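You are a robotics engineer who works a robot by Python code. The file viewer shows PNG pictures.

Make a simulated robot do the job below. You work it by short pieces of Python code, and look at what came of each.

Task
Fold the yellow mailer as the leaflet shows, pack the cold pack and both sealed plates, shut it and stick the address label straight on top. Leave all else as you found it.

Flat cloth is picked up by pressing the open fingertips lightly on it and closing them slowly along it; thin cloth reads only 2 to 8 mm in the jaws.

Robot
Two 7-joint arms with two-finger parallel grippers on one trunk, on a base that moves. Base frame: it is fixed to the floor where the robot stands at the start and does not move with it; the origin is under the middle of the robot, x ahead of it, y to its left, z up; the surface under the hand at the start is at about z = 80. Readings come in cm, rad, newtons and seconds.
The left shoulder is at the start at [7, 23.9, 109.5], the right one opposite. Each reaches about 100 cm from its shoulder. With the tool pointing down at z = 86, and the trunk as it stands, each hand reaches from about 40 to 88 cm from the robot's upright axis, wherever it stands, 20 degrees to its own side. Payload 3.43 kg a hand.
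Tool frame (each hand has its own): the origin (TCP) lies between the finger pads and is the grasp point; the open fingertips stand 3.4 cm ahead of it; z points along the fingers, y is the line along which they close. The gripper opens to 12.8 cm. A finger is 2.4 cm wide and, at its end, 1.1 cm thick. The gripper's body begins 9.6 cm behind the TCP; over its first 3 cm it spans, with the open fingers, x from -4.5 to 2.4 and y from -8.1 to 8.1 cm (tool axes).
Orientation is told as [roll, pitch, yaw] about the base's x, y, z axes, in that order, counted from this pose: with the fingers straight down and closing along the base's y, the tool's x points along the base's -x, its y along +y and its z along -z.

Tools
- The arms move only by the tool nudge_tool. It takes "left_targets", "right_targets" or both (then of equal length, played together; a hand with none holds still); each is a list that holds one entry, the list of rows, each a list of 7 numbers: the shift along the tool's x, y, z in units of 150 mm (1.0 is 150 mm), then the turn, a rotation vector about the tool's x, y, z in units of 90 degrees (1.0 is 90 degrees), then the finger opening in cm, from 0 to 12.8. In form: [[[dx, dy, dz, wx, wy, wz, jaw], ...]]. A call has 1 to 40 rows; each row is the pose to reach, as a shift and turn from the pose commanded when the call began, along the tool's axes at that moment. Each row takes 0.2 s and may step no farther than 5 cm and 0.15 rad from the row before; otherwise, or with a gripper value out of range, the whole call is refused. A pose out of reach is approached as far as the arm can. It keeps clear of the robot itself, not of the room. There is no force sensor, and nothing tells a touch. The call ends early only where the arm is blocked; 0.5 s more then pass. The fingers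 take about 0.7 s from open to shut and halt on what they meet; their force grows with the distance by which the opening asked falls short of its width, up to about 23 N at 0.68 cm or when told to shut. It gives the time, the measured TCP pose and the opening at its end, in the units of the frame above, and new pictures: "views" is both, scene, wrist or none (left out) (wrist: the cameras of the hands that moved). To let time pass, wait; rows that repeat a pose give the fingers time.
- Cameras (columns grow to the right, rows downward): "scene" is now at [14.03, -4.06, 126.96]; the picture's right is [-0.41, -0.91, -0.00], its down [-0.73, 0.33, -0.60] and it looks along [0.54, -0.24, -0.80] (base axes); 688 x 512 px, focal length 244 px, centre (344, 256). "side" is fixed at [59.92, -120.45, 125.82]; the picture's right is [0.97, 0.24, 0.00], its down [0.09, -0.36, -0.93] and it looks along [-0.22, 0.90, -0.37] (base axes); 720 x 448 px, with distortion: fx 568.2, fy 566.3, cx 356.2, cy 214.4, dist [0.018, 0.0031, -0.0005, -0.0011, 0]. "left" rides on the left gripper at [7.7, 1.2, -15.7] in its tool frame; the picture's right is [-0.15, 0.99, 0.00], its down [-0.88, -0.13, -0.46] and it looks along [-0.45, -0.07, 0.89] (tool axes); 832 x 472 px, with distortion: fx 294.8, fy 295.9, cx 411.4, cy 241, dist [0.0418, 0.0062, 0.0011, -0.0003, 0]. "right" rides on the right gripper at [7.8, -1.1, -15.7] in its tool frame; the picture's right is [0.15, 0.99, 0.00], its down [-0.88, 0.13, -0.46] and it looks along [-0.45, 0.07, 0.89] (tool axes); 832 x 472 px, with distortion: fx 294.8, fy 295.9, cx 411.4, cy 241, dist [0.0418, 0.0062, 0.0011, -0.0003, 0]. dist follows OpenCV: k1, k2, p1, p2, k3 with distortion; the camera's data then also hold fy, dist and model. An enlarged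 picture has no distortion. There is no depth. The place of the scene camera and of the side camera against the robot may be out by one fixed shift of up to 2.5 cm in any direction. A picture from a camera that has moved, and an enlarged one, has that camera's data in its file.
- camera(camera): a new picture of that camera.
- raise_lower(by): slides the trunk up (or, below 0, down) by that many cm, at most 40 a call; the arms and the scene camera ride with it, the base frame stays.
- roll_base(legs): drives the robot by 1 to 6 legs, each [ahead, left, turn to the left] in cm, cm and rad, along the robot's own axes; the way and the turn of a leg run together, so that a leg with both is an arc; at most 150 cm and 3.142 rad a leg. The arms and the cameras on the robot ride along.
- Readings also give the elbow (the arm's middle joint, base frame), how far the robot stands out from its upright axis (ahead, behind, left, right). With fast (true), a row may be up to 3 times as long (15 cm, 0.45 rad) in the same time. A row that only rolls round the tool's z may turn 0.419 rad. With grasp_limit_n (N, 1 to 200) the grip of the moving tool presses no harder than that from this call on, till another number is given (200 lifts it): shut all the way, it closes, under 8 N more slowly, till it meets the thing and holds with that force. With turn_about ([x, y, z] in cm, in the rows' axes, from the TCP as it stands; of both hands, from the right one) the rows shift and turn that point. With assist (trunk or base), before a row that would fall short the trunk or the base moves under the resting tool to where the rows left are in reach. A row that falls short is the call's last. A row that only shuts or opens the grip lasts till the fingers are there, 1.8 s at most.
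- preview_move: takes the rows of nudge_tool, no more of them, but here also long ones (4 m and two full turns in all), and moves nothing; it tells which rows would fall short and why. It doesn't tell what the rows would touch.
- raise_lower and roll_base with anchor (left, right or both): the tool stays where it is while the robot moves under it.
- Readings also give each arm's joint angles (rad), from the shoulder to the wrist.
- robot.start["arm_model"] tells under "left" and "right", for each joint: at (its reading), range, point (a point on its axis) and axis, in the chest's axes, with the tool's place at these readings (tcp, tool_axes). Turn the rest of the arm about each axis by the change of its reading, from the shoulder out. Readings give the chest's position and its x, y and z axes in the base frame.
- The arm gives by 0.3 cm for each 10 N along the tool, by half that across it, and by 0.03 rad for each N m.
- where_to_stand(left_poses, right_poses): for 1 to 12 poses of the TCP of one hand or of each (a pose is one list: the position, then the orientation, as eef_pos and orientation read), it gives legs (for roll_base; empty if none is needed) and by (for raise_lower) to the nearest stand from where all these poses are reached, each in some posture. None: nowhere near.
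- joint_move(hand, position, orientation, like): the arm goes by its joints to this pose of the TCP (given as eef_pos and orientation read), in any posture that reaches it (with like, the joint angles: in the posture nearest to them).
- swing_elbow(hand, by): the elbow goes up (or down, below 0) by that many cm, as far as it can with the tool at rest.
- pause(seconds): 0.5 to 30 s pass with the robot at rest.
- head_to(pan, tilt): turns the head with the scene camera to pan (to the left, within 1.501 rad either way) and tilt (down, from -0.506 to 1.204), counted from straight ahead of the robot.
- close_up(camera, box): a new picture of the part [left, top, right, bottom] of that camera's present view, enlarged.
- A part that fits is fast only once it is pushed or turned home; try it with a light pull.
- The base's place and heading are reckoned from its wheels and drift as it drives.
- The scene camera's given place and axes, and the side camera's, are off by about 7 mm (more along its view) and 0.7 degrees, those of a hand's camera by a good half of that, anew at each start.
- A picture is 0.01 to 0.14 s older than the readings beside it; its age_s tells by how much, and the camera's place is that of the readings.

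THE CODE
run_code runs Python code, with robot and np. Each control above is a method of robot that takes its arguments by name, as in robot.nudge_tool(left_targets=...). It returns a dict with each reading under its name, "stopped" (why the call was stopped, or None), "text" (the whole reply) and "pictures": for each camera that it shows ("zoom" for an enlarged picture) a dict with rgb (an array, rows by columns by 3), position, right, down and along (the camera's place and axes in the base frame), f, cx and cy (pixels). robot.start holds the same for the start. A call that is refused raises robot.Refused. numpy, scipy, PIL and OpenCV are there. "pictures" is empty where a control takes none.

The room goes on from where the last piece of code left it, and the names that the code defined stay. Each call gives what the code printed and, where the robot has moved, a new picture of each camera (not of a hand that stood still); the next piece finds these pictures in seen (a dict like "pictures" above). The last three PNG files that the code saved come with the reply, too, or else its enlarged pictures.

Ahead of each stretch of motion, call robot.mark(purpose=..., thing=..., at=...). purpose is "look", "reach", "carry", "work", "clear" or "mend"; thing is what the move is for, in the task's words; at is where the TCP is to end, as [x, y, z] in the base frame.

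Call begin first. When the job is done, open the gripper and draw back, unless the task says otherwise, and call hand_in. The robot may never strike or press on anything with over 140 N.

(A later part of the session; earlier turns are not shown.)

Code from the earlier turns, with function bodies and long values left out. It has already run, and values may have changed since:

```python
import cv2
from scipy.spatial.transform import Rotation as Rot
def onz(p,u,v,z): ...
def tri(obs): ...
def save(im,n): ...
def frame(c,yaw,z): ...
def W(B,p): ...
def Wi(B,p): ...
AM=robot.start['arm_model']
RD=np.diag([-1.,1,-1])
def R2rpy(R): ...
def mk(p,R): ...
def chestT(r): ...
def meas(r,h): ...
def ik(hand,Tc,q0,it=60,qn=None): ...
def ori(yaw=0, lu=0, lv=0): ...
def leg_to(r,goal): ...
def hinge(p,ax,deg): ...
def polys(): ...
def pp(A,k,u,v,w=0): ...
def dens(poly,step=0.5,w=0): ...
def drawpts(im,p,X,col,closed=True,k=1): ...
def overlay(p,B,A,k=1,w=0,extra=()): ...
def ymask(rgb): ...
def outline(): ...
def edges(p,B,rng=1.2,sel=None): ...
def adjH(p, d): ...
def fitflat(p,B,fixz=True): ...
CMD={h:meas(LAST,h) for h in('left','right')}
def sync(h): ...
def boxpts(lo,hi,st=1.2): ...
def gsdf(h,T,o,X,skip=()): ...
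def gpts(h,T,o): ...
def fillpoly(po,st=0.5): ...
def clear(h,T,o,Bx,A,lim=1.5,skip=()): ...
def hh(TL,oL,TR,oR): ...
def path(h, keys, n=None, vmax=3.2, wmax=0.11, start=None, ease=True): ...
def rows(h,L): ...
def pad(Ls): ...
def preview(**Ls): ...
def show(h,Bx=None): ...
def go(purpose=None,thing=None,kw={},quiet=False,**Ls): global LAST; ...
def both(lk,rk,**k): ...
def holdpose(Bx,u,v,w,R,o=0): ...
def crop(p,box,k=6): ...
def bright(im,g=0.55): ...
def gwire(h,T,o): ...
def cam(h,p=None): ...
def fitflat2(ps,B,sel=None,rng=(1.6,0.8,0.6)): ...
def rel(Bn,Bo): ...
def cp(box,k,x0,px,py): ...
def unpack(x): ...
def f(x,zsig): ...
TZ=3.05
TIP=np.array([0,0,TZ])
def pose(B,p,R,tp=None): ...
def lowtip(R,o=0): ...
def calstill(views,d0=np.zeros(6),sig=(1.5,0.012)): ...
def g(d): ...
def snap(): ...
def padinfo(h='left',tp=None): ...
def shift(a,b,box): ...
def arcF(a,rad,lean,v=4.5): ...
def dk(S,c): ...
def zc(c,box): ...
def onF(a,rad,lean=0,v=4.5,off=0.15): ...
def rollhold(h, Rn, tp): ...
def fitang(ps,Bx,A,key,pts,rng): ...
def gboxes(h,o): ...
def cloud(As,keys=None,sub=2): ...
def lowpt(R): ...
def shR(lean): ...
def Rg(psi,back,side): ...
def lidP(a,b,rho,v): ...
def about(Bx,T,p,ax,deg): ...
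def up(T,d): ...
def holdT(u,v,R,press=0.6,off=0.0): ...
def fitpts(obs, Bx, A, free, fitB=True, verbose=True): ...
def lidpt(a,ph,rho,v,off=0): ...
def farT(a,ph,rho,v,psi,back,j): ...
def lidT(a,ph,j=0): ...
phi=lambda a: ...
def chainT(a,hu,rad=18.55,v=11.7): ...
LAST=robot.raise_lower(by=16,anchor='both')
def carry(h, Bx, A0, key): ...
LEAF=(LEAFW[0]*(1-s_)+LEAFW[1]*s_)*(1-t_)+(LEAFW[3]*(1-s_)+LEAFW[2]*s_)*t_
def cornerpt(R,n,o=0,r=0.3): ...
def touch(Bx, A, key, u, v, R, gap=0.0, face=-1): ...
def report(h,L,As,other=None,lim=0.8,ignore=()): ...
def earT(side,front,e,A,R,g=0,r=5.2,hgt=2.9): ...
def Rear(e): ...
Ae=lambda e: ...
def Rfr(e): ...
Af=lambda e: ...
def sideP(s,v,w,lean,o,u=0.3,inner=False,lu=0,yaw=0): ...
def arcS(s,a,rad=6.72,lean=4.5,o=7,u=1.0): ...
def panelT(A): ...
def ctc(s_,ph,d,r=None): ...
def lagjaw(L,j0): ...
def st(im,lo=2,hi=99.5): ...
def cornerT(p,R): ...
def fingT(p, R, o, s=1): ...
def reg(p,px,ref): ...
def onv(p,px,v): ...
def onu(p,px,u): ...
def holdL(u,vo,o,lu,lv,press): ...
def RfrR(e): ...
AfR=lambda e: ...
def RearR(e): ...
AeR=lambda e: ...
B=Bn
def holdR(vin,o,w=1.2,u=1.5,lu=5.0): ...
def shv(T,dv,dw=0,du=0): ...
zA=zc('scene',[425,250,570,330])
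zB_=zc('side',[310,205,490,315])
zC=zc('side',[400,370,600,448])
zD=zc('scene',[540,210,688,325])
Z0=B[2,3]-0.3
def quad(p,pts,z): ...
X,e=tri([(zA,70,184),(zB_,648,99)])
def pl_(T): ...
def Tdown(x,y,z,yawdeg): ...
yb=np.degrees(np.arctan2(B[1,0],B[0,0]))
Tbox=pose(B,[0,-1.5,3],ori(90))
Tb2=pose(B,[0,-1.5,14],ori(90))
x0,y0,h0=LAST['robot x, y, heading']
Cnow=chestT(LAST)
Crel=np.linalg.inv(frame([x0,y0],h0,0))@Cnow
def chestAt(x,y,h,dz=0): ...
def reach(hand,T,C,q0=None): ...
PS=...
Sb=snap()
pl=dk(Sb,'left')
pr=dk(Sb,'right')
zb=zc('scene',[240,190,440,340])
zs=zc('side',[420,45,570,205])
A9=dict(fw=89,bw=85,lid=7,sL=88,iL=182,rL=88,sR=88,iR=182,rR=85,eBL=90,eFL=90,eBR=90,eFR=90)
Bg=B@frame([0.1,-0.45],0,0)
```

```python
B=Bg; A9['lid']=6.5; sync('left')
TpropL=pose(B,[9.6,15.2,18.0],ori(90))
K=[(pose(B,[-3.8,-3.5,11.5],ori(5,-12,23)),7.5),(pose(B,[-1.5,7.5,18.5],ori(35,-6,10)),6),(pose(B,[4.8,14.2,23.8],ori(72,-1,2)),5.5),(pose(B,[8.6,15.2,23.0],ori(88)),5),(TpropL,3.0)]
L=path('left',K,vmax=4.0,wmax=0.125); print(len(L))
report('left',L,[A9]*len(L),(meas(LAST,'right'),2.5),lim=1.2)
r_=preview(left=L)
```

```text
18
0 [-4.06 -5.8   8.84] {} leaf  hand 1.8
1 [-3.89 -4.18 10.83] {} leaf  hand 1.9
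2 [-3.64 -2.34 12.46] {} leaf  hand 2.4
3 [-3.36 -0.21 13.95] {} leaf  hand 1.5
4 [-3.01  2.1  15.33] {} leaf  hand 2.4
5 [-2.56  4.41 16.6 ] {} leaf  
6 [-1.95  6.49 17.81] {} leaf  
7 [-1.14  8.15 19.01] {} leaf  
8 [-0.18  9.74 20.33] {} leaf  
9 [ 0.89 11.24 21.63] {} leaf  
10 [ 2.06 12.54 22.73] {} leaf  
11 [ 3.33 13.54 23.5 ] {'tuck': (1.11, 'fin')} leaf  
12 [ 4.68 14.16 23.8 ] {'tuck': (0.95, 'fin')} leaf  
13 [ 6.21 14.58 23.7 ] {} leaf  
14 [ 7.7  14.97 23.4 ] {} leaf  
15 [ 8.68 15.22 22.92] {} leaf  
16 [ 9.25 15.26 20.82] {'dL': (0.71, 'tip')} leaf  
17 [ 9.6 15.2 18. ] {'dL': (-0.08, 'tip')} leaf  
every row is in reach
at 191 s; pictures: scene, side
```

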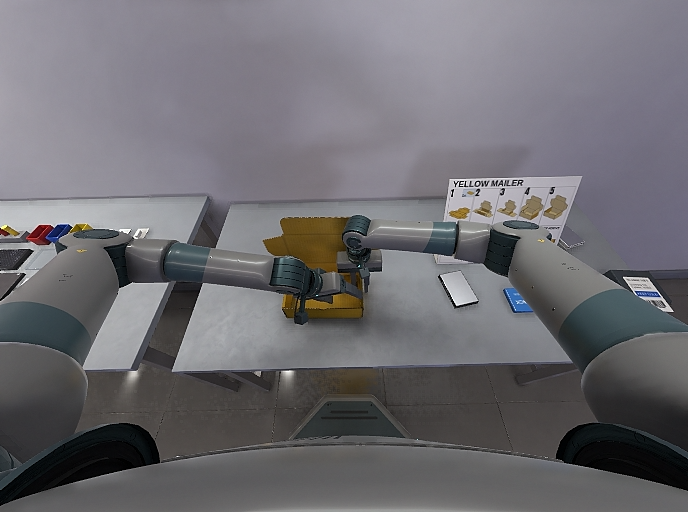

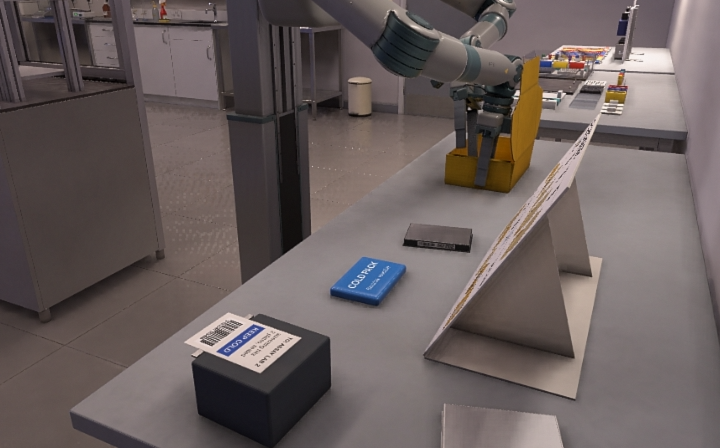

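```python
K=[(pose(B,[-3.9,-1.5,10.8],ori(4,-12,23)),7.5),(pose(B,[-1.8,9.0,18.5],ori(35,-6,10)),6),(pose(B,[4.4,15.2,23.6],ori(72,-1,2)),5.5),(pose(B,[8.6,15.4,23.0],ori(88)),5),(TpropL,3.0)]
L=path('left',K,vmax=4.0,wmax=0.125); print(len(L))
report('left',L[:14],[A9]*14,(meas(LAST,'right'),2.5),lim=1.2)
r=go('reach','yellow mailer (hold the lid upright)',left=L)
Sb=snap(); zb=zc('scene',[240,170,440,340]); save(overlay(zb,B,A9),'b.png'); save(overlay(dk(Sb,'left'),B,A9),'a.png')
```

```text
19
0 [-4.13 -5.3   8.2 ] {} leaf  hand 2.1
1 [-4.04 -3.2   9.62] {} leaf  hand 2.9
2 [-3.86 -1.13 11.06] {} leaf  hand 2.8
3 [-3.63  0.93 12.52] {} leaf  hand 2.5
4 [-3.37  3.04 14.02] {} leaf  hand 3.5
5 [-3.04  5.1  15.51] {} leaf  
6 [-2.6   7.01 16.93] {} leaf  
7 [-1.98  8.66 18.22] {} leaf  
8 [-1.17 10.08 19.42] {} leaf  
9 [-0.25 11.49 20.68] {} leaf  
10 [ 0.79 12.8  21.85] {} leaf  
11 [ 1.94 13.92 22.8 ] {} leaf  
12 [ 3.18 14.74 23.41] {} leaf  
13 [ 4.51 15.23 23.6 ] {} leaf  
t 195.2 rows 19 chest z 137.28
left tip(box) [ 9.63 15.43 17.94] meas-cmd [ 0.03  0.23 -0.06] rot [ 0.   0.  -0.1] jaw 3.04 q [ 1.43  0.73 -1.68  1.73 -1.72  1.39 -0.55]
at 195 s; pictures: scene, left, side, b.png, a.png
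```

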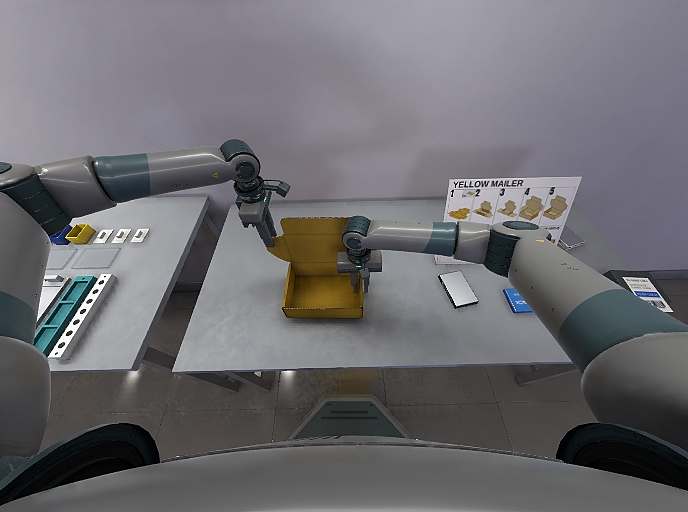

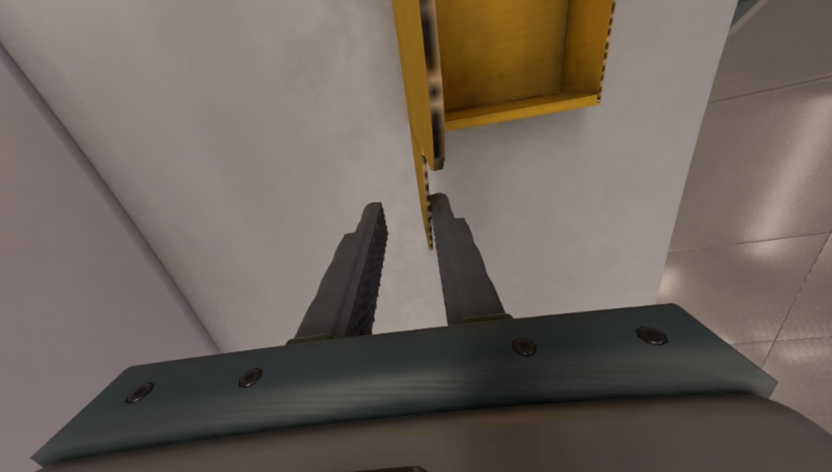

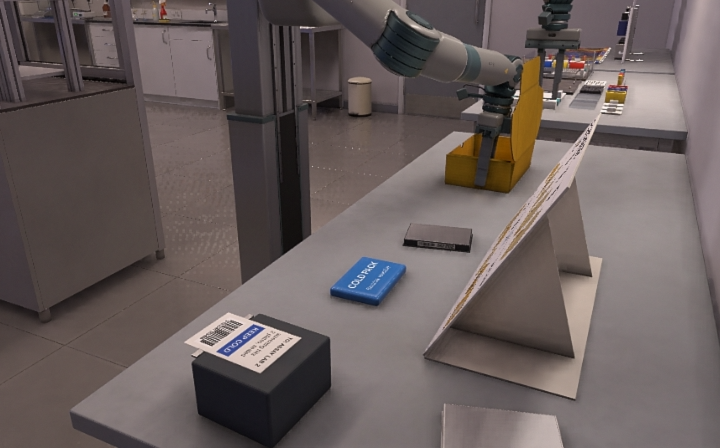

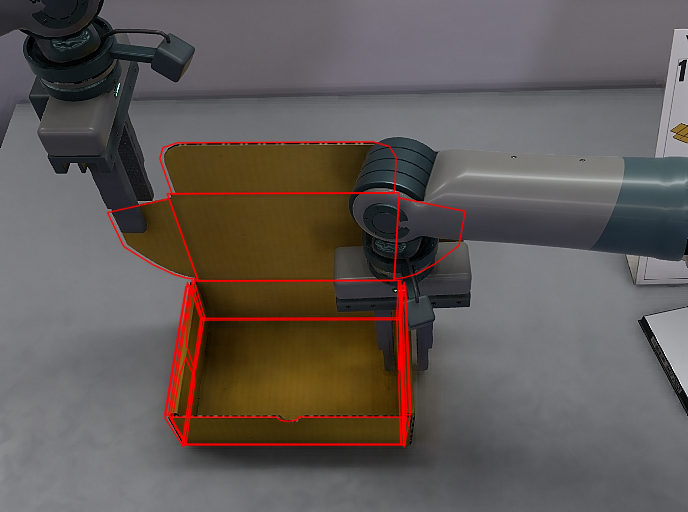

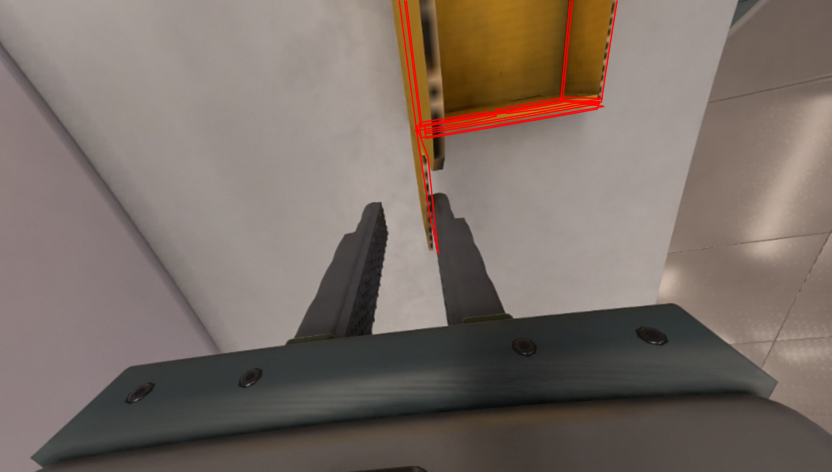

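```python
sync('right')
def tipT(x,y,z,yawdeg): 
    T=Tdown(x,y,z,yawdeg); T[:3,3]-=T[:3,:3]@TIP; return T
K=[(pose(B,[1.0,-11.9,5.0],ori(0,3,2)),4.2),(pose(B,[-0.2,-12.6,10.0],ori(3,0,0)),5),(tipT(48.5,-12,92.5,25),9),(tipT(42.3,-34,89.5,68),11.6),(tipT(41.5,-39,Z0+4.0,79),11.6)]
L=path('right',K,vmax=4.3,wmax=0.125); print(len(L))
report('right',L,[A9]*len(L),(meas(LAST,'left'),3),lim=0.8)
r_=preview(right=L)
```

```text
20
0 [  1.23 -11.91   3.5 ] {'tuck': (0.46, 'wrist')} leaf  
1 [  0.79 -11.98   6.25] {} leaf  
2 [  0.06 -12.41   9.51] {} leaf  
3 [ -0.64 -13.28  10.32] {} leaf  
4 [ -1.1  -15.44  10.77] {} leaf  
5 [ -1.34 -18.86  11.14] {} leaf  
6 [ -1.4  -23.28  11.43] {} leaf  
7 [ -1.34 -28.31  11.64] {} leaf  
8 [ -1.25 -33.47  11.77] {} leaf  
9 [ -1.24 -38.2   11.82] {} leaf  
10 [ -1.39 -42.18  11.8 ] {} leaf  
11 [ -1.6  -46.03  11.63] {} leaf  
12 [ -1.83 -49.75  11.31] {} leaf  
13 [ -2.02 -53.28  10.87] {} leaf  
14 [ -2.15 -56.55  10.32] {} leaf  
15 [ -2.2  -59.5    9.68] {} leaf  
16 [ -2.15 -62.11   8.99] {} leaf  
17 [ -2.02 -64.34   7.79] {} leaf  
18 [ -1.88 -66.19   5.7 ] {} leaf  
19 [ -1.72 -67.71   3.7 ] {} leaf  
every row is in reach
at 195 s; pictures: scene, side
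```

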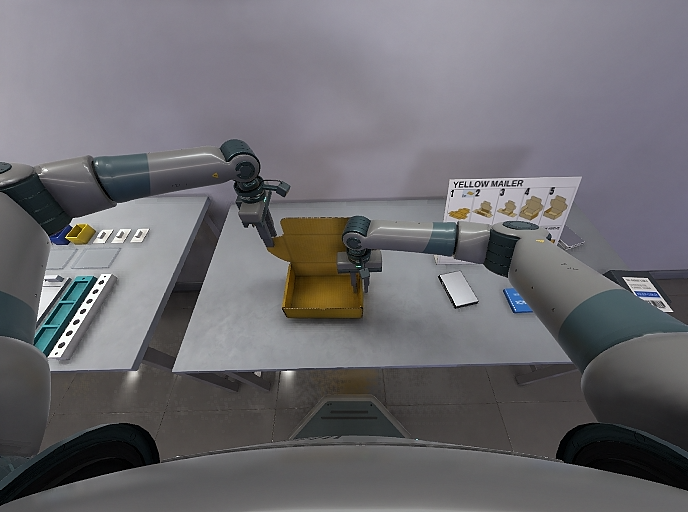

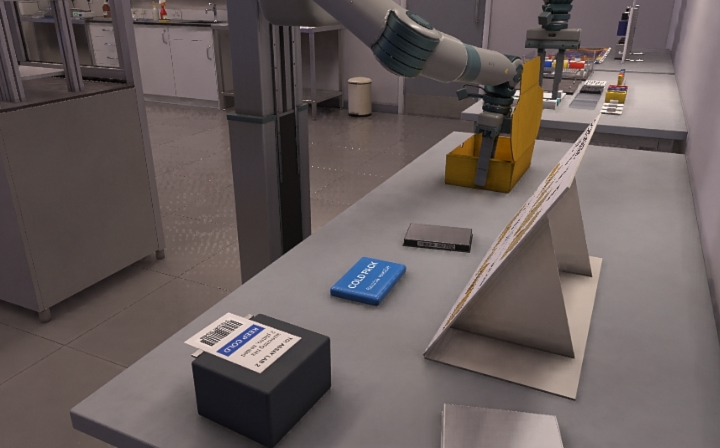

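```python
def okrows(T0,L,dm=4.85,wm=0.145):
    Ts=[T0]+[T for T,j in L]
    return all(np.linalg.norm(b[:3,3]-a[:3,3])<dm and Rot.from_matrix(a[:3,:3].T@b[:3,:3]).magnitude()<wm for a,b in zip(Ts,Ts[1:]))
def fpath(h,K,start=None,vmax=4.3,wmax=0.13):
    n=len(path(h,K,vmax=vmax,wmax=wmax,start=start)); T0=CMD[h] if start is None else start[0]
    while not okrows(T0,path(h,K,n,vmax=vmax,wmax=wmax,start=start)): n+=1
    return path(h,K,n,vmax=vmax,wmax=wmax,start=start)
L=fpath('right',K)
r=go('reach','cold pack',right=L)
Sb=snap(); pr=dk(Sb,'right'); zb=zc('scene',[240,170,440,340]); save(overlay(zb,B,A9),'b.png')
zr=zc('right',[240,60,600,330]); save(zr['rgb'],'a.png')
```

```text
t 200.7 rows 22 chest z 137.32
right tip(box) [ -1.66 -67.89   3.58] meas-cmd [ 0.06 -0.18 -0.12] rot [ 0.06 -0.11  0.13] jaw 11.58 q [ 1.09  1.27 -1.68  1.49  1.46 -0.99 -1.35]
at 201 s; pictures: scene, right, side, b.png, a.png
```

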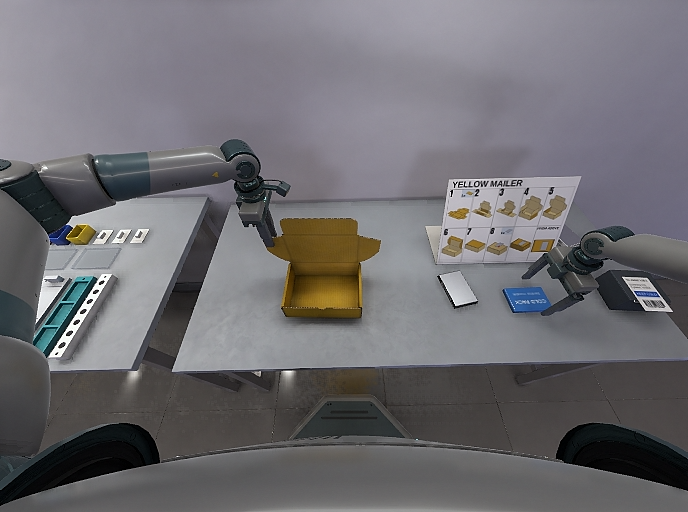

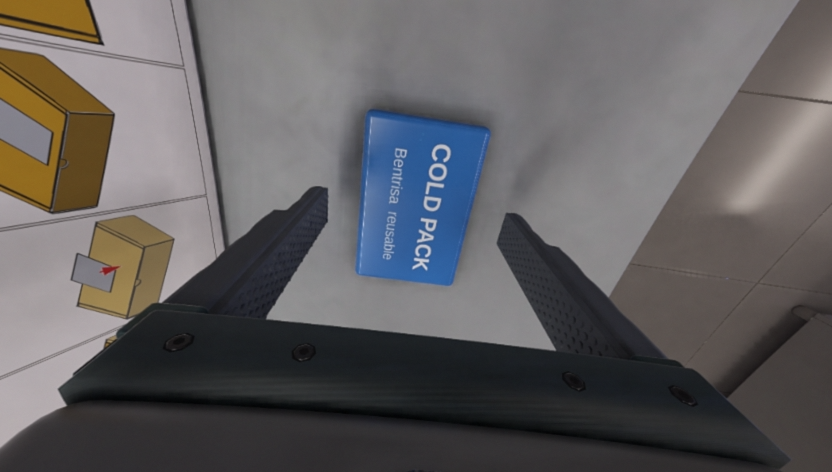

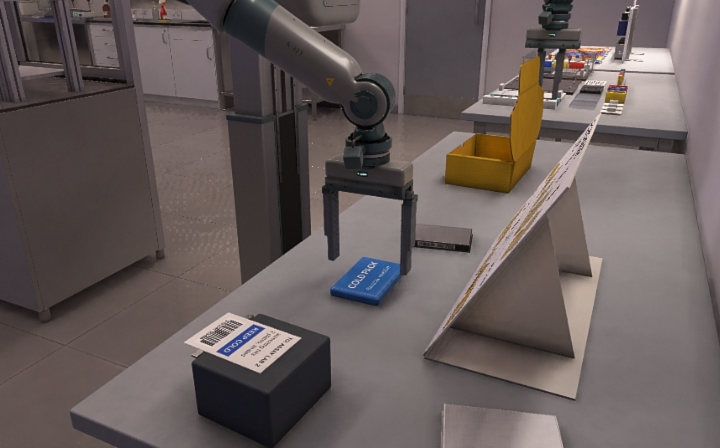

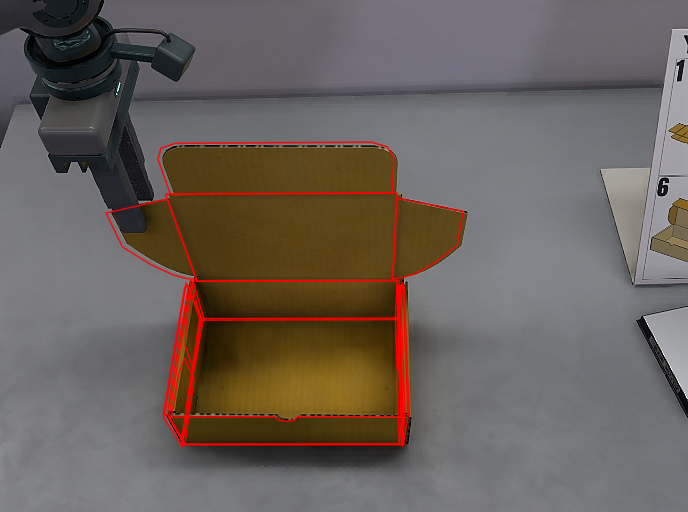

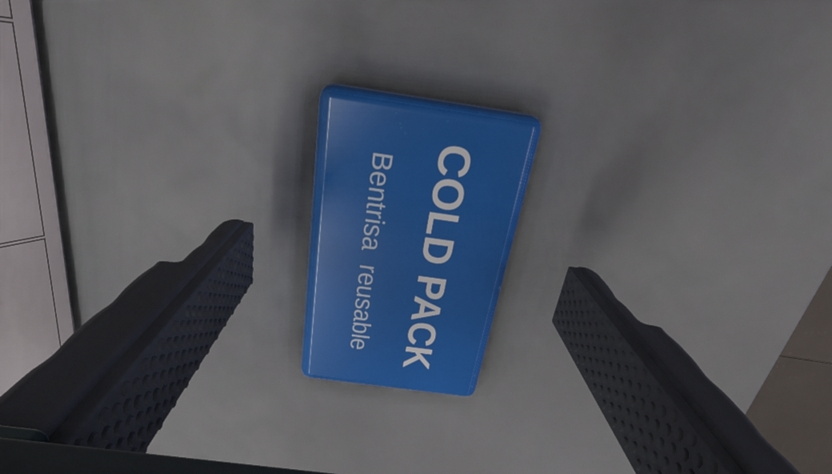

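```python
X=quad(zr,[(321,89),(543,121),(474,397),(301,376)],Z0+1.5)
c=X.mean(0); d=(X[3]-X[0])+(X[2]-X[1]); yaw=np.degrees(np.arctan2(d[1],d[0])); print(c,yaw,W(meas(LAST,'right'),TIP))
sync('right')
Tg=tipT(c[0],c[1],Z0+0.3,yaw)
L=path('right',[(Tg,11.0)],n=4)+[(Tg,7.6)]
r=go('reach','cold pack',right=L)
```

```text
[[44.07, -45.53], [35.95, -44.07], [38.29, -31.64], [46.44, -33.21]] c [ 41.19 -38.62] len [ 8.24 12.65  8.3  12.55] dir [ 169.79   79.37  -10.91 -100.89]
[ 41.19 -38.62  81.87] 79.23692277797515 [ 41.52 -39.19  84.25]
t 202.4 rows 5 chest z 137.22
right tip(box) [ -1.96 -67.43  -0.02] meas-cmd [ 0.16 -0.02 -0.02] rot [ 0.17  0.01 -0.17] jaw 8.42 q [ 1.07  1.22 -1.74  1.44  1.47 -0.91 -1.35]
at 202 s; pictures: scene, right, side
```

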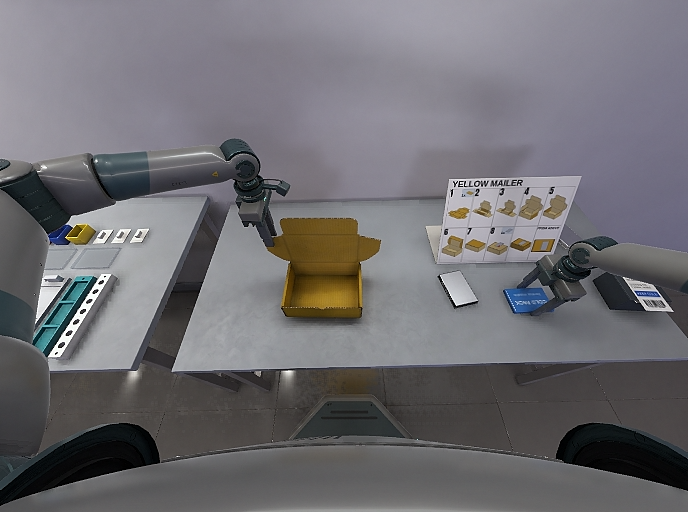

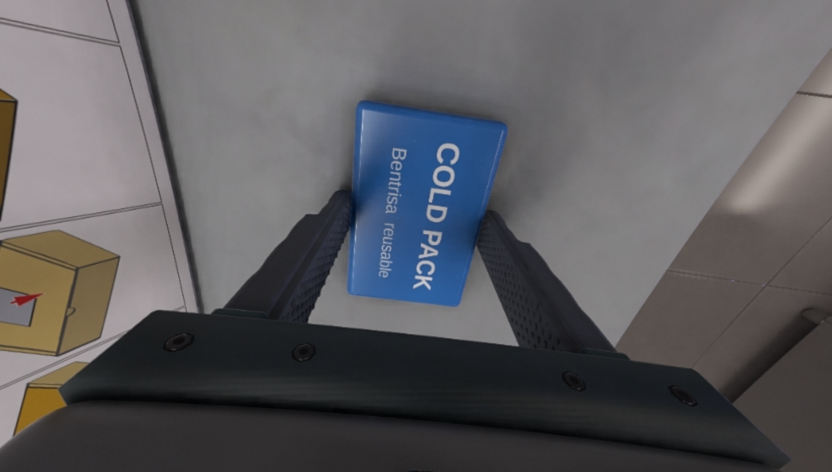

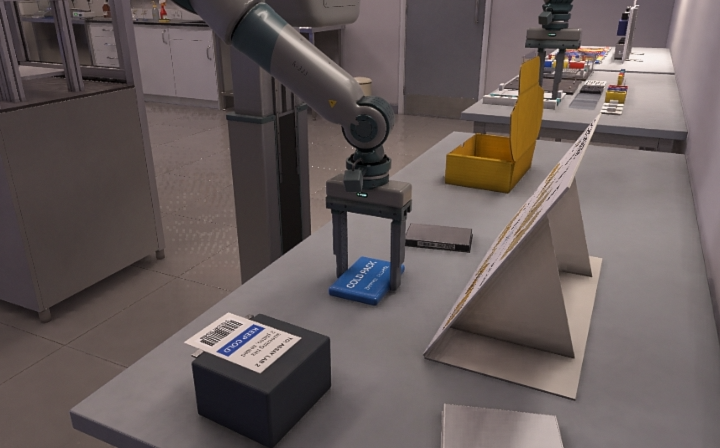

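```python
A9['lid']=7.5; VI=-1.0; UI=-0.2; j=7.6
Tm=meas(LAST,'right')
K=[(up(CMD['right'],3.0),j),(pose(B,[-2.0,-52,9.0],ori(92)),j),(pose(B,[-1.6,-22,10.6],ori(90)),j),(pose(B,[-0.9,-5.0,10.3],ori(90)),j),(pose(B,[-0.6,VI,7.2],ori(90)),j),(pose(B,[UI,VI,1.3],ori(90)),j)]
L=fpath('right',K,vmax=4.0); print(len(L))
report('right',[(T,8.5) for T,_ in L][-12:],[A9]*12,(meas(LAST,'left'),3),lim=1.2)
def itemclear(L,half,zb,h):
    for T,_ in L:
        X=Wi(B,W(T,[[a*half[0],b*half[1],TZ+zb] for a in(1,-1) for b in(1,-1)])); 
        if X[:,1].max()>-14 and X[:,2].min()<9.5: print('item',np.round(X.min(0),1),np.round(X.max(0),1))
itemclear(L,(6.5,4.25),0.3,1.9)
r_=preview(right=L)
```

```text
24
0 [ -1.76 -28.95  10.51] {} leaf  
1 [ -1.68 -25.08  10.58] {} leaf  
2 [ -1.58 -21.27  10.6 ] {} leaf  
3 [ -1.46 -17.45  10.58] {} leaf  
4 [ -1.32 -13.69  10.55] {} leaf  
5 [ -1.17 -10.16  10.48] {} leaf  
6 [-1.01 -6.97 10.38] {} leaf  
7 [-0.85 -4.12 10.11] {'tuck': (1.06, 'body2')} leaf  
8 [-0.7  -1.42  8.19] {'tuck': (0.97, 'body2')} leaf  hand 3.3
9 [-0.46 -0.97  6.03] {'lid': (0.97, 'body2'), 'tuck': (0.82, 'body2')} leaf  hand 2.8
10 [-0.28 -0.95  3.69] {'lid': (0.78, 'body2'), 'tuck': (0.74, 'body2')} leaf  hand 2.6
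11 [-0.2 -1.   1.3] {'lid': (0.77, 'body2')} leaf  hand 3.0
item [-5.  -7.9  7.9] [3.5 5.1 7.9]
item [-4.7 -7.5  5.7] [3.8 5.5 5.7]
item [-4.5 -7.4  3.4] [4.  5.6 3.4]
item [-4.4 -7.5  1. ] [4.1 5.5 1. ]
every row is in reach
at 202 s; pictures: scene, side
```

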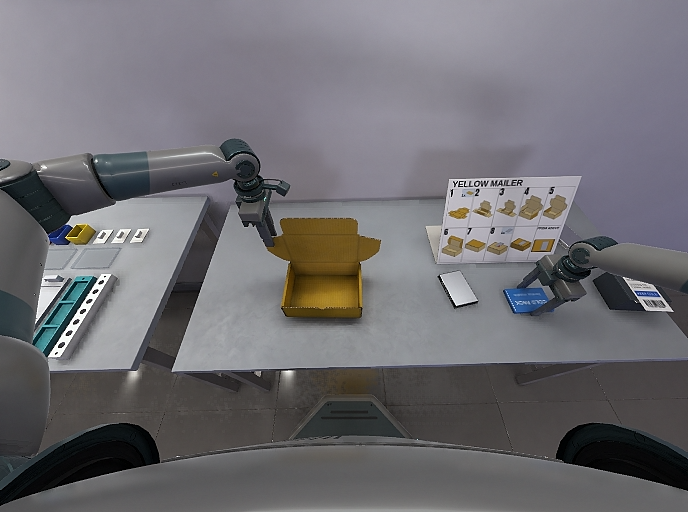

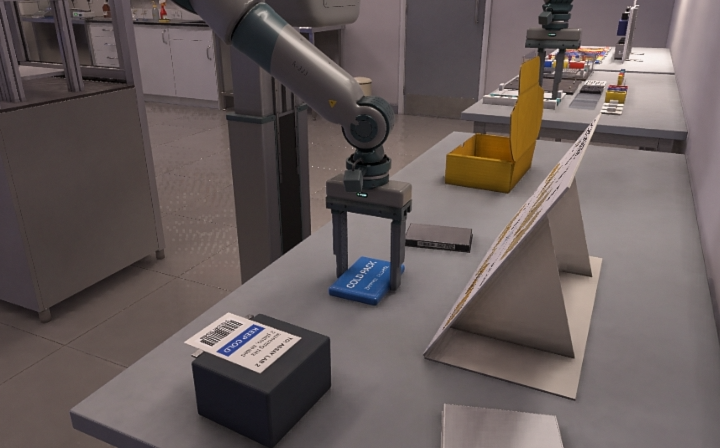

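```python
r=go('carry','cold pack',right=L)
Sb=snap(); pr=dk(Sb,'right'); save(overlay(pr,B,A9),'a.png')
```

```text
t 208.4 rows 24 chest z 137.26
right tip(box) [-0.13 -0.93  1.31] meas-cmd [0.07 0.07 0.01] rot [ 0.17 -0.23  0.02] jaw 8.43 q [ 1.1   0.1  -1.72  1.5   1.1  -1.36 -0.08]
at 208 s; pictures: scene, right, side, a.png
```

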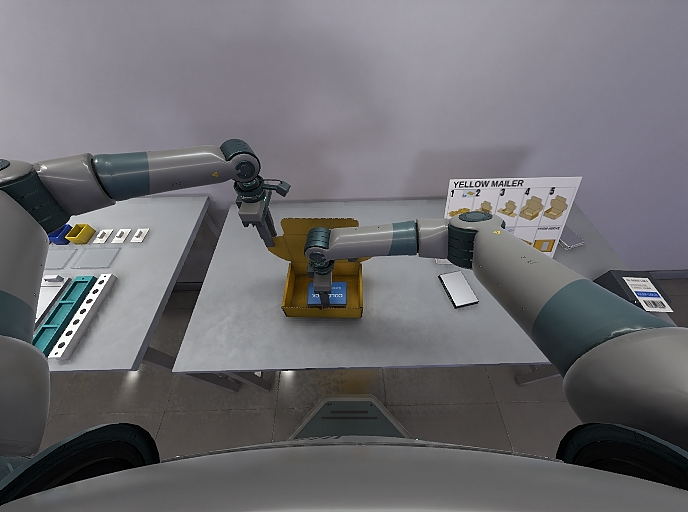

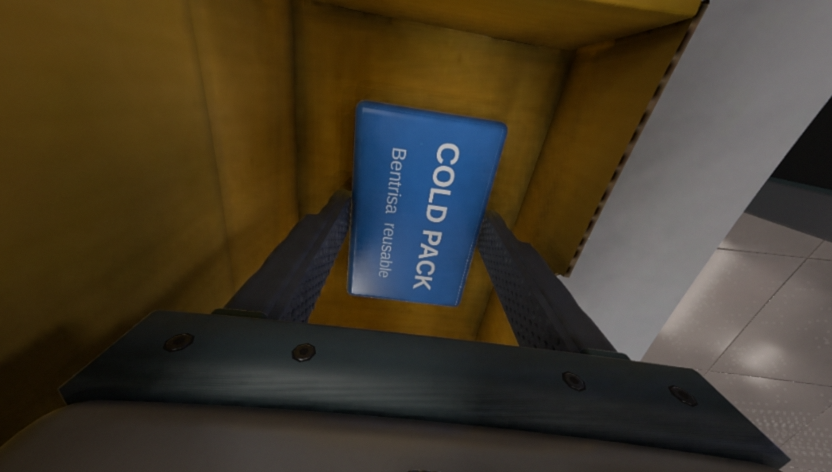

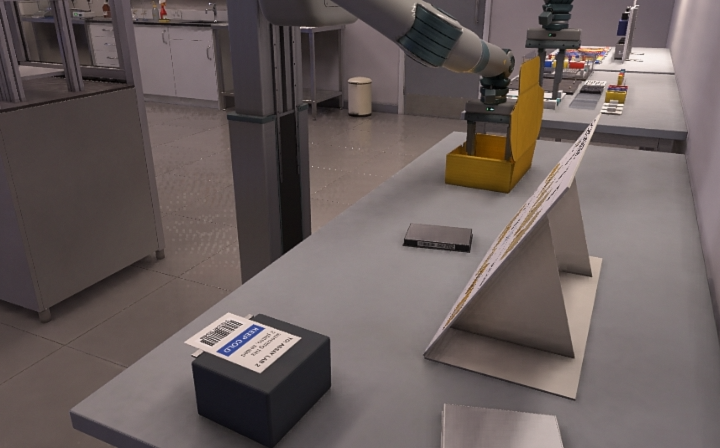

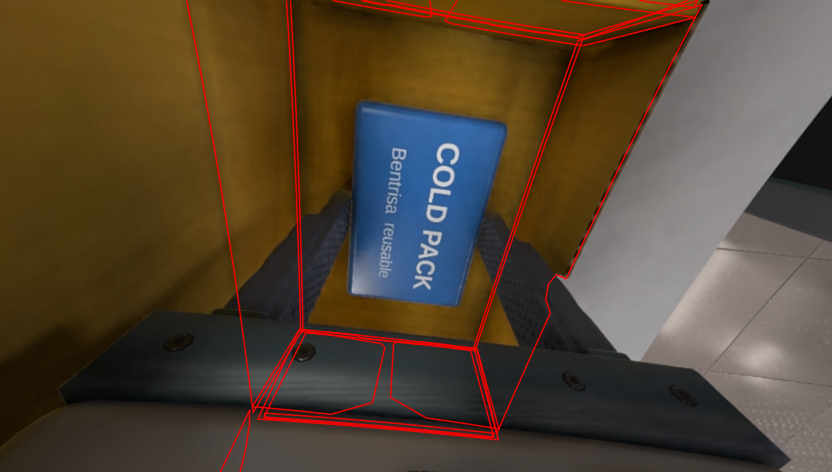

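```python
Td=pose(B,[UI,VI,0.24],ori(90))
r=go('carry','cold pack',right=[(up(Td,0.45),7.6),(Td,7.6)],quiet=True)
K=[(pose(B,[-0.5,VI,5.5],ori(90)),10),(pose(B,[-1.2,-3.0,9.8],ori(88)),10),(pose(B,[-1.5,-19,10.2],ori(70)),10.5),(tipT(50.0,-14.5,89,12),11.4),(tipT(50.4,-18.3,Z0+3.6,0),11.4)]
L=[(Td,10.0)]+fpath('right',K,start=(Td,10),vmax=4.0)
report('right',L[:11],[A9]*11,(meas(LAST,'left'),3),lim=1.0)
print(min(gsdf('right',T,o,LEAF)[0] for T,o in L))
r_=preview(right=L)
```

```text
0 [-0.2  -1.    0.24] {'base': (0.24, 'tip'), 'fw': (0.91, 'fin'), 'lid': (0.81, 'body2')} leaf  hand 3.7
1 [-0.27 -0.96  2.52] {'fw': (0.87, 'fin'), 'lid': (0.79, 'body2'), 'tuck': (0.79, 'body2')} leaf  hand 2.7
2 [-0.46 -0.99  5.09] {'lid': (0.97, 'body2'), 'tuck': (0.86, 'body2')} leaf  hand 2.9
3 [-0.86 -1.77  8.35] {} leaf  hand 3.6
4 [-1.32 -3.63  9.86] {} leaf  
5 [-1.59 -6.53 10.02] {} leaf  
6 [ -1.7  -10.47  10.12] {} leaf  
7 [ -1.66 -14.89  10.18] {} leaf  
8 [ -1.49 -19.11  10.2 ] {} leaf  
9 [ -1.27 -23.14  10.15] {} leaf  
10 [ -1.01 -27.28  10.01] {} leaf  
8.85
every row is in reach
at 209 s; pictures: scene, right, side
```

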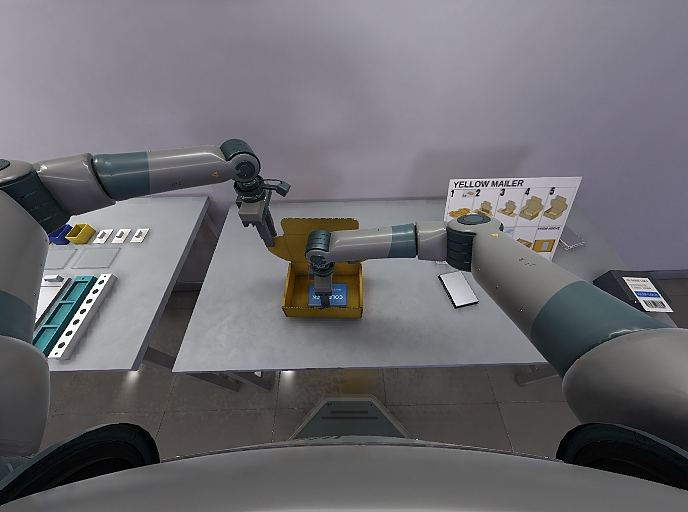

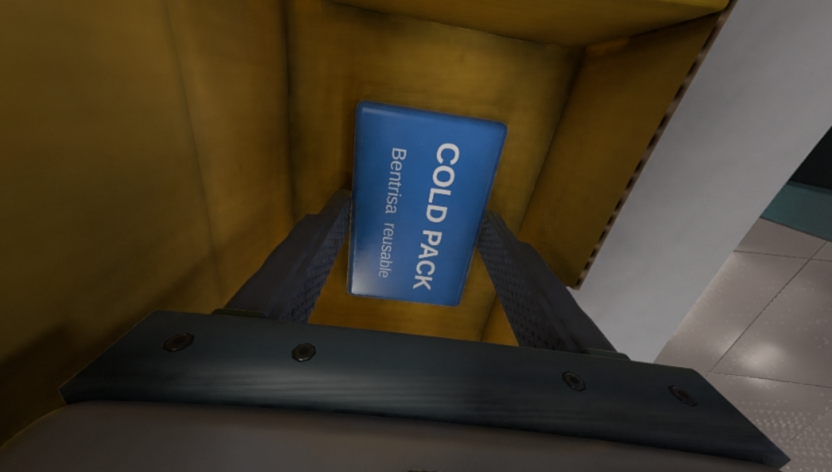

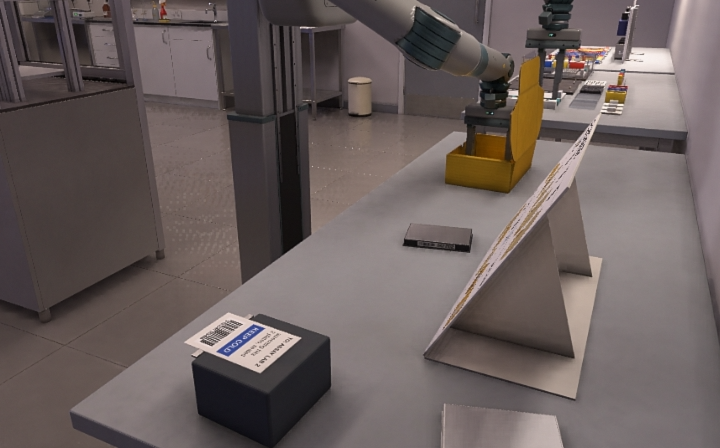

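```python
r=go('clear','cold pack',right=L[:4],quiet=True) if False else None
r=go('reach','sealed plate (first)',right=L)
zr=zc('right',[240,60,600,330]); save(zr['rgb'],'a.png'); zb=zc('scene',[265,245,385,330]); save(overlay(zb,B,A9),'b.png')
```

```text
t 214.3 rows 18 chest z 137.16
right tip(box) [  1.95 -45.44   3.32] meas-cmd [-0.1   0.05  0.02] rot [ 0.31 -0.04 -0.11] jaw 11.39 q [ 1.02  0.99 -1.53  1.75  1.19 -1.21  0.59]
at 214 s; pictures: scene, right, side, a.png, b.png
```

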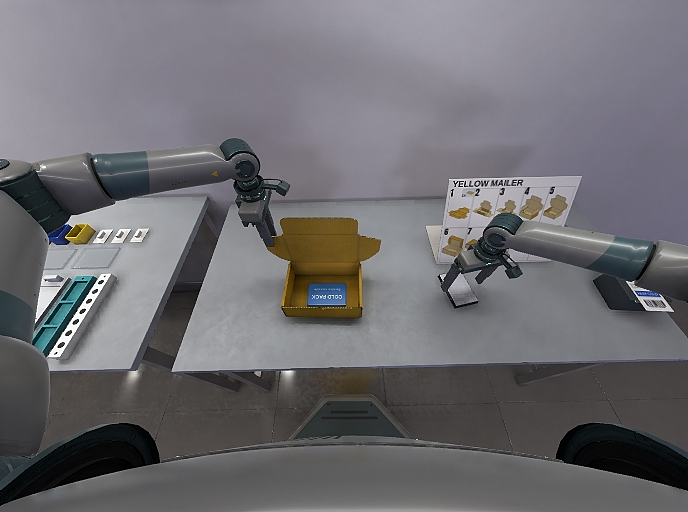

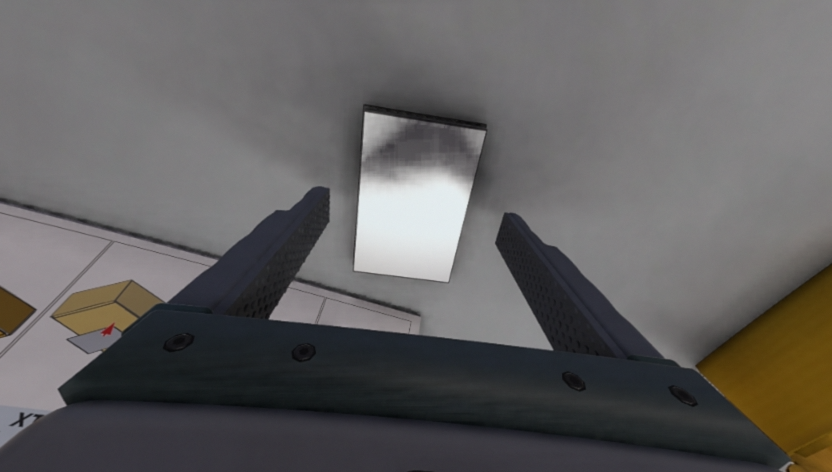

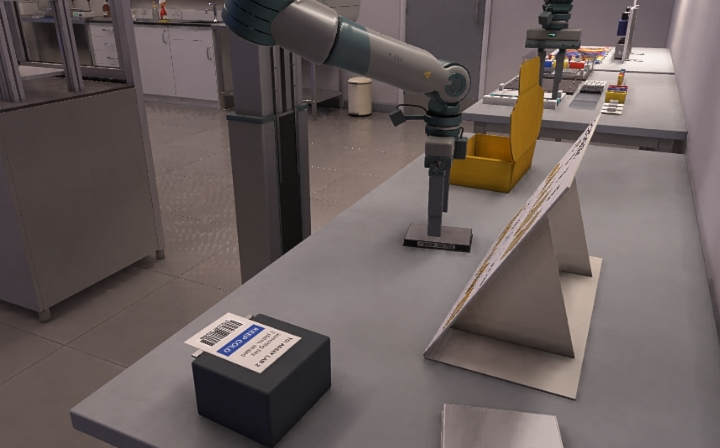

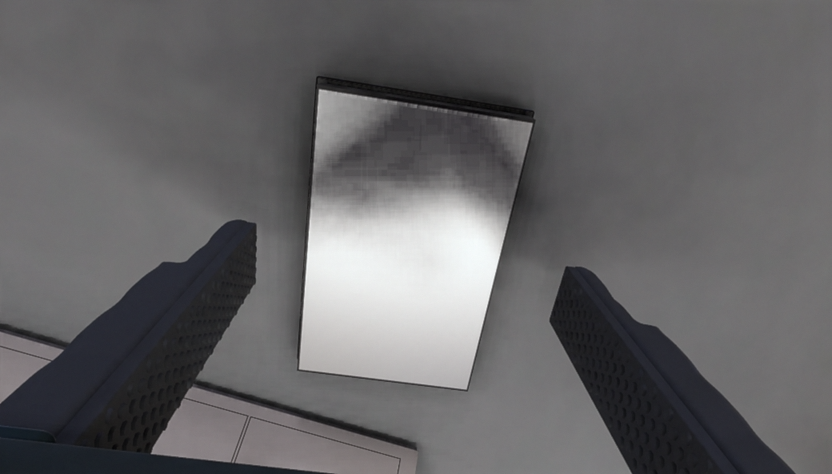

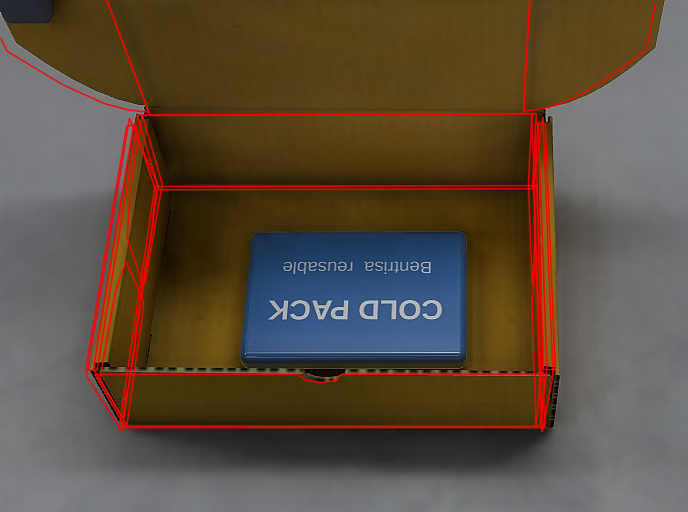

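```python
X=quad(zr,[(317,88),(535,121),(468,390),(298,371)],Z0+1.44)
c=X.mean(0); d=(X[3]-X[0])+(X[2]-X[1]); yaw=np.degrees(np.arctan2(d[1],d[0])); print(c,yaw,W(meas(LAST,'right'),TIP))
# cold pack thickness from the side view
print('pack',[np.round(tri([(zB_,*a),(zr0,*b)])[0]-[0,0,Z0],2) for a,b in()] if False else '')
sync('right')
Tg=tipT(c[0],c[1],Z0+0.3,yaw)
L=path('right',[(Tg,10.8)],n=4)+[(Tg,7.6)]
r=go('reach','sealed plate (first)',right=L)
```

```text
[[44.77, -22.28], [44.75, -14.26], [56.92, -14.3], [56.96, -22.33]] c [ 50.85 -18.29] len [ 8.02 12.17  8.03 12.2 ] dir [ 90.12  -0.18 -89.68 179.79]
[ 50.85 -18.29  81.81] -0.1950396605044085 [ 50.32 -18.22  83.99]
pack 
t 216.4 rows 5 chest z 137.16
right tip(box) [  2.65 -45.29   0.04] meas-cmd [0.17 0.09 0.04] rot [-0.06 -0.01 -0.03] jaw 8.03 q [ 0.98  0.95 -1.54  1.67  1.16 -1.17  0.57]
at 216 s; pictures: scene, right, side
```

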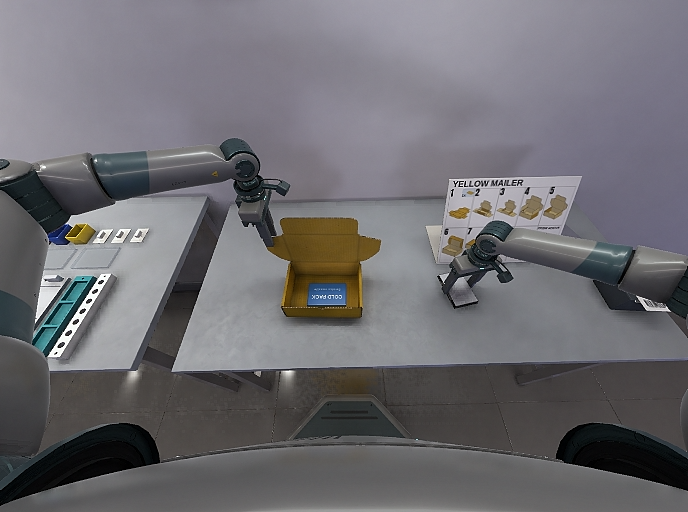

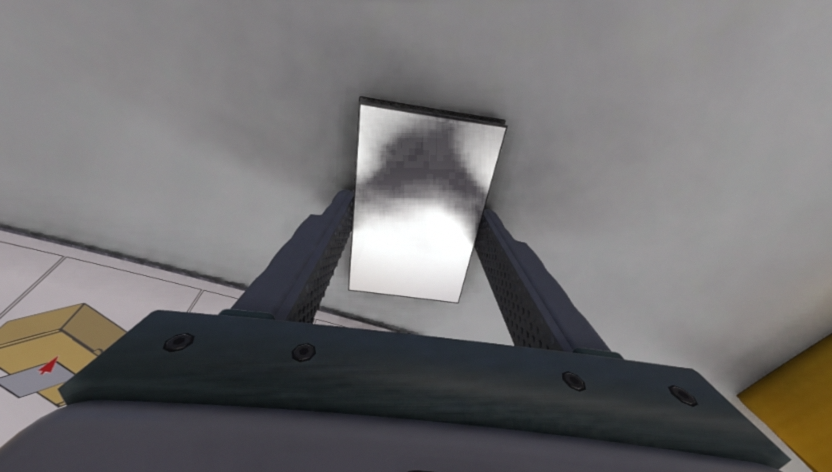

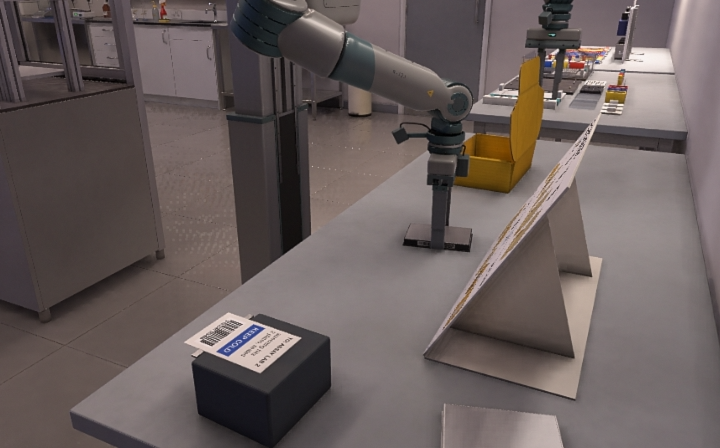

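```python
save(crop(dict(rgb=bright(zB_['rgb'])),[60,310,300,430],4),'a.png')
cp_=frame([41.6,-39.25],np.radians(79.2),Z0)
im=np.ascontiguousarray(bright(zB_['rgb']))
for hh_,col in((0.0,(255,0,0)),(1.8,(0,255,0))): drawpts(im,zB_,W(cp_,dens([(-6.5,-4.25),(6.5,-4.25),(6.5,4.25),(-6.5,4.25)],1,hh_)),col)
save(cv2.resize(im[190:430,60:400],None,fx=3,fy=3,interpolation=cv2.INTER_CUBIC),'b.png')
j=7.6
K=[(up(CMD['right'],3.2),j),(pose(B,[0.5,-36,9.5],ori(35)),j),(pose(B,[-1.4,-18,10.6],ori(78)),j),(pose(B,[-0.9,-5.0,10.3],ori(90)),j),(pose(B,[-0.6,VI,7.5],ori(90)),j),(pose(B,[UI,VI,3.2],ori(90)),j)]
L=fpath('right',K,vmax=4.0); print(len(L))
report('right',[(T,8.1) for T,_ in L][-11:],[A9]*11,(meas(LAST,'left'),3),lim=1.2); itemclear(L,(6.4,4.3),0.34,1.44)
print(min(gsdf('right',T,o,LEAF)[0] for T,o in L))
r_=preview(right=L)
```

```text
19
0 [ -0.87 -25.88  10.41] {} leaf  
1 [ -1.09 -22.94  10.53] {} leaf  
2 [ -1.29 -19.85  10.59] {} leaf  
3 [ -1.45 -16.57  10.6 ] {} leaf  
4 [ -1.39 -12.93  10.56] {'tuck': (1.1, 'body2')} leaf  
5 [-1.19 -9.29 10.48] {'tuck': (1.09, 'body2')} leaf  
6 [-0.97 -6.03 10.35] {'tuck': (1.09, 'body2')} leaf  
7 [-0.82 -3.03  9.65] {'tuck': (1.02, 'body2')} leaf  
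8 [-0.63 -1.02  7.66] {'tuck': (0.91, 'body2')} leaf  hand 3.0
9 [-0.34 -0.95  5.53] {'lid': (0.85, 'body2'), 'tuck': (0.73, 'body2')} leaf  hand 2.7
10 [-0.2 -1.   3.2] {'lid': (0.71, 'body2'), 'tuck': (0.68, 'body2')} leaf  hand 2.6
item [-5.1 -9.4  9.3] [3.5 3.4 9.3]
item [-4.9 -7.4  7.3] [3.7 5.4 7.3]
item [-4.6 -7.4  5.2] [4.  5.4 5.2]
item [-4.5 -7.4  2.9] [4.1 5.4 2.9]
8.52
every row is in reach
at 216 s; pictures: scene, side, a.png, b.png
```

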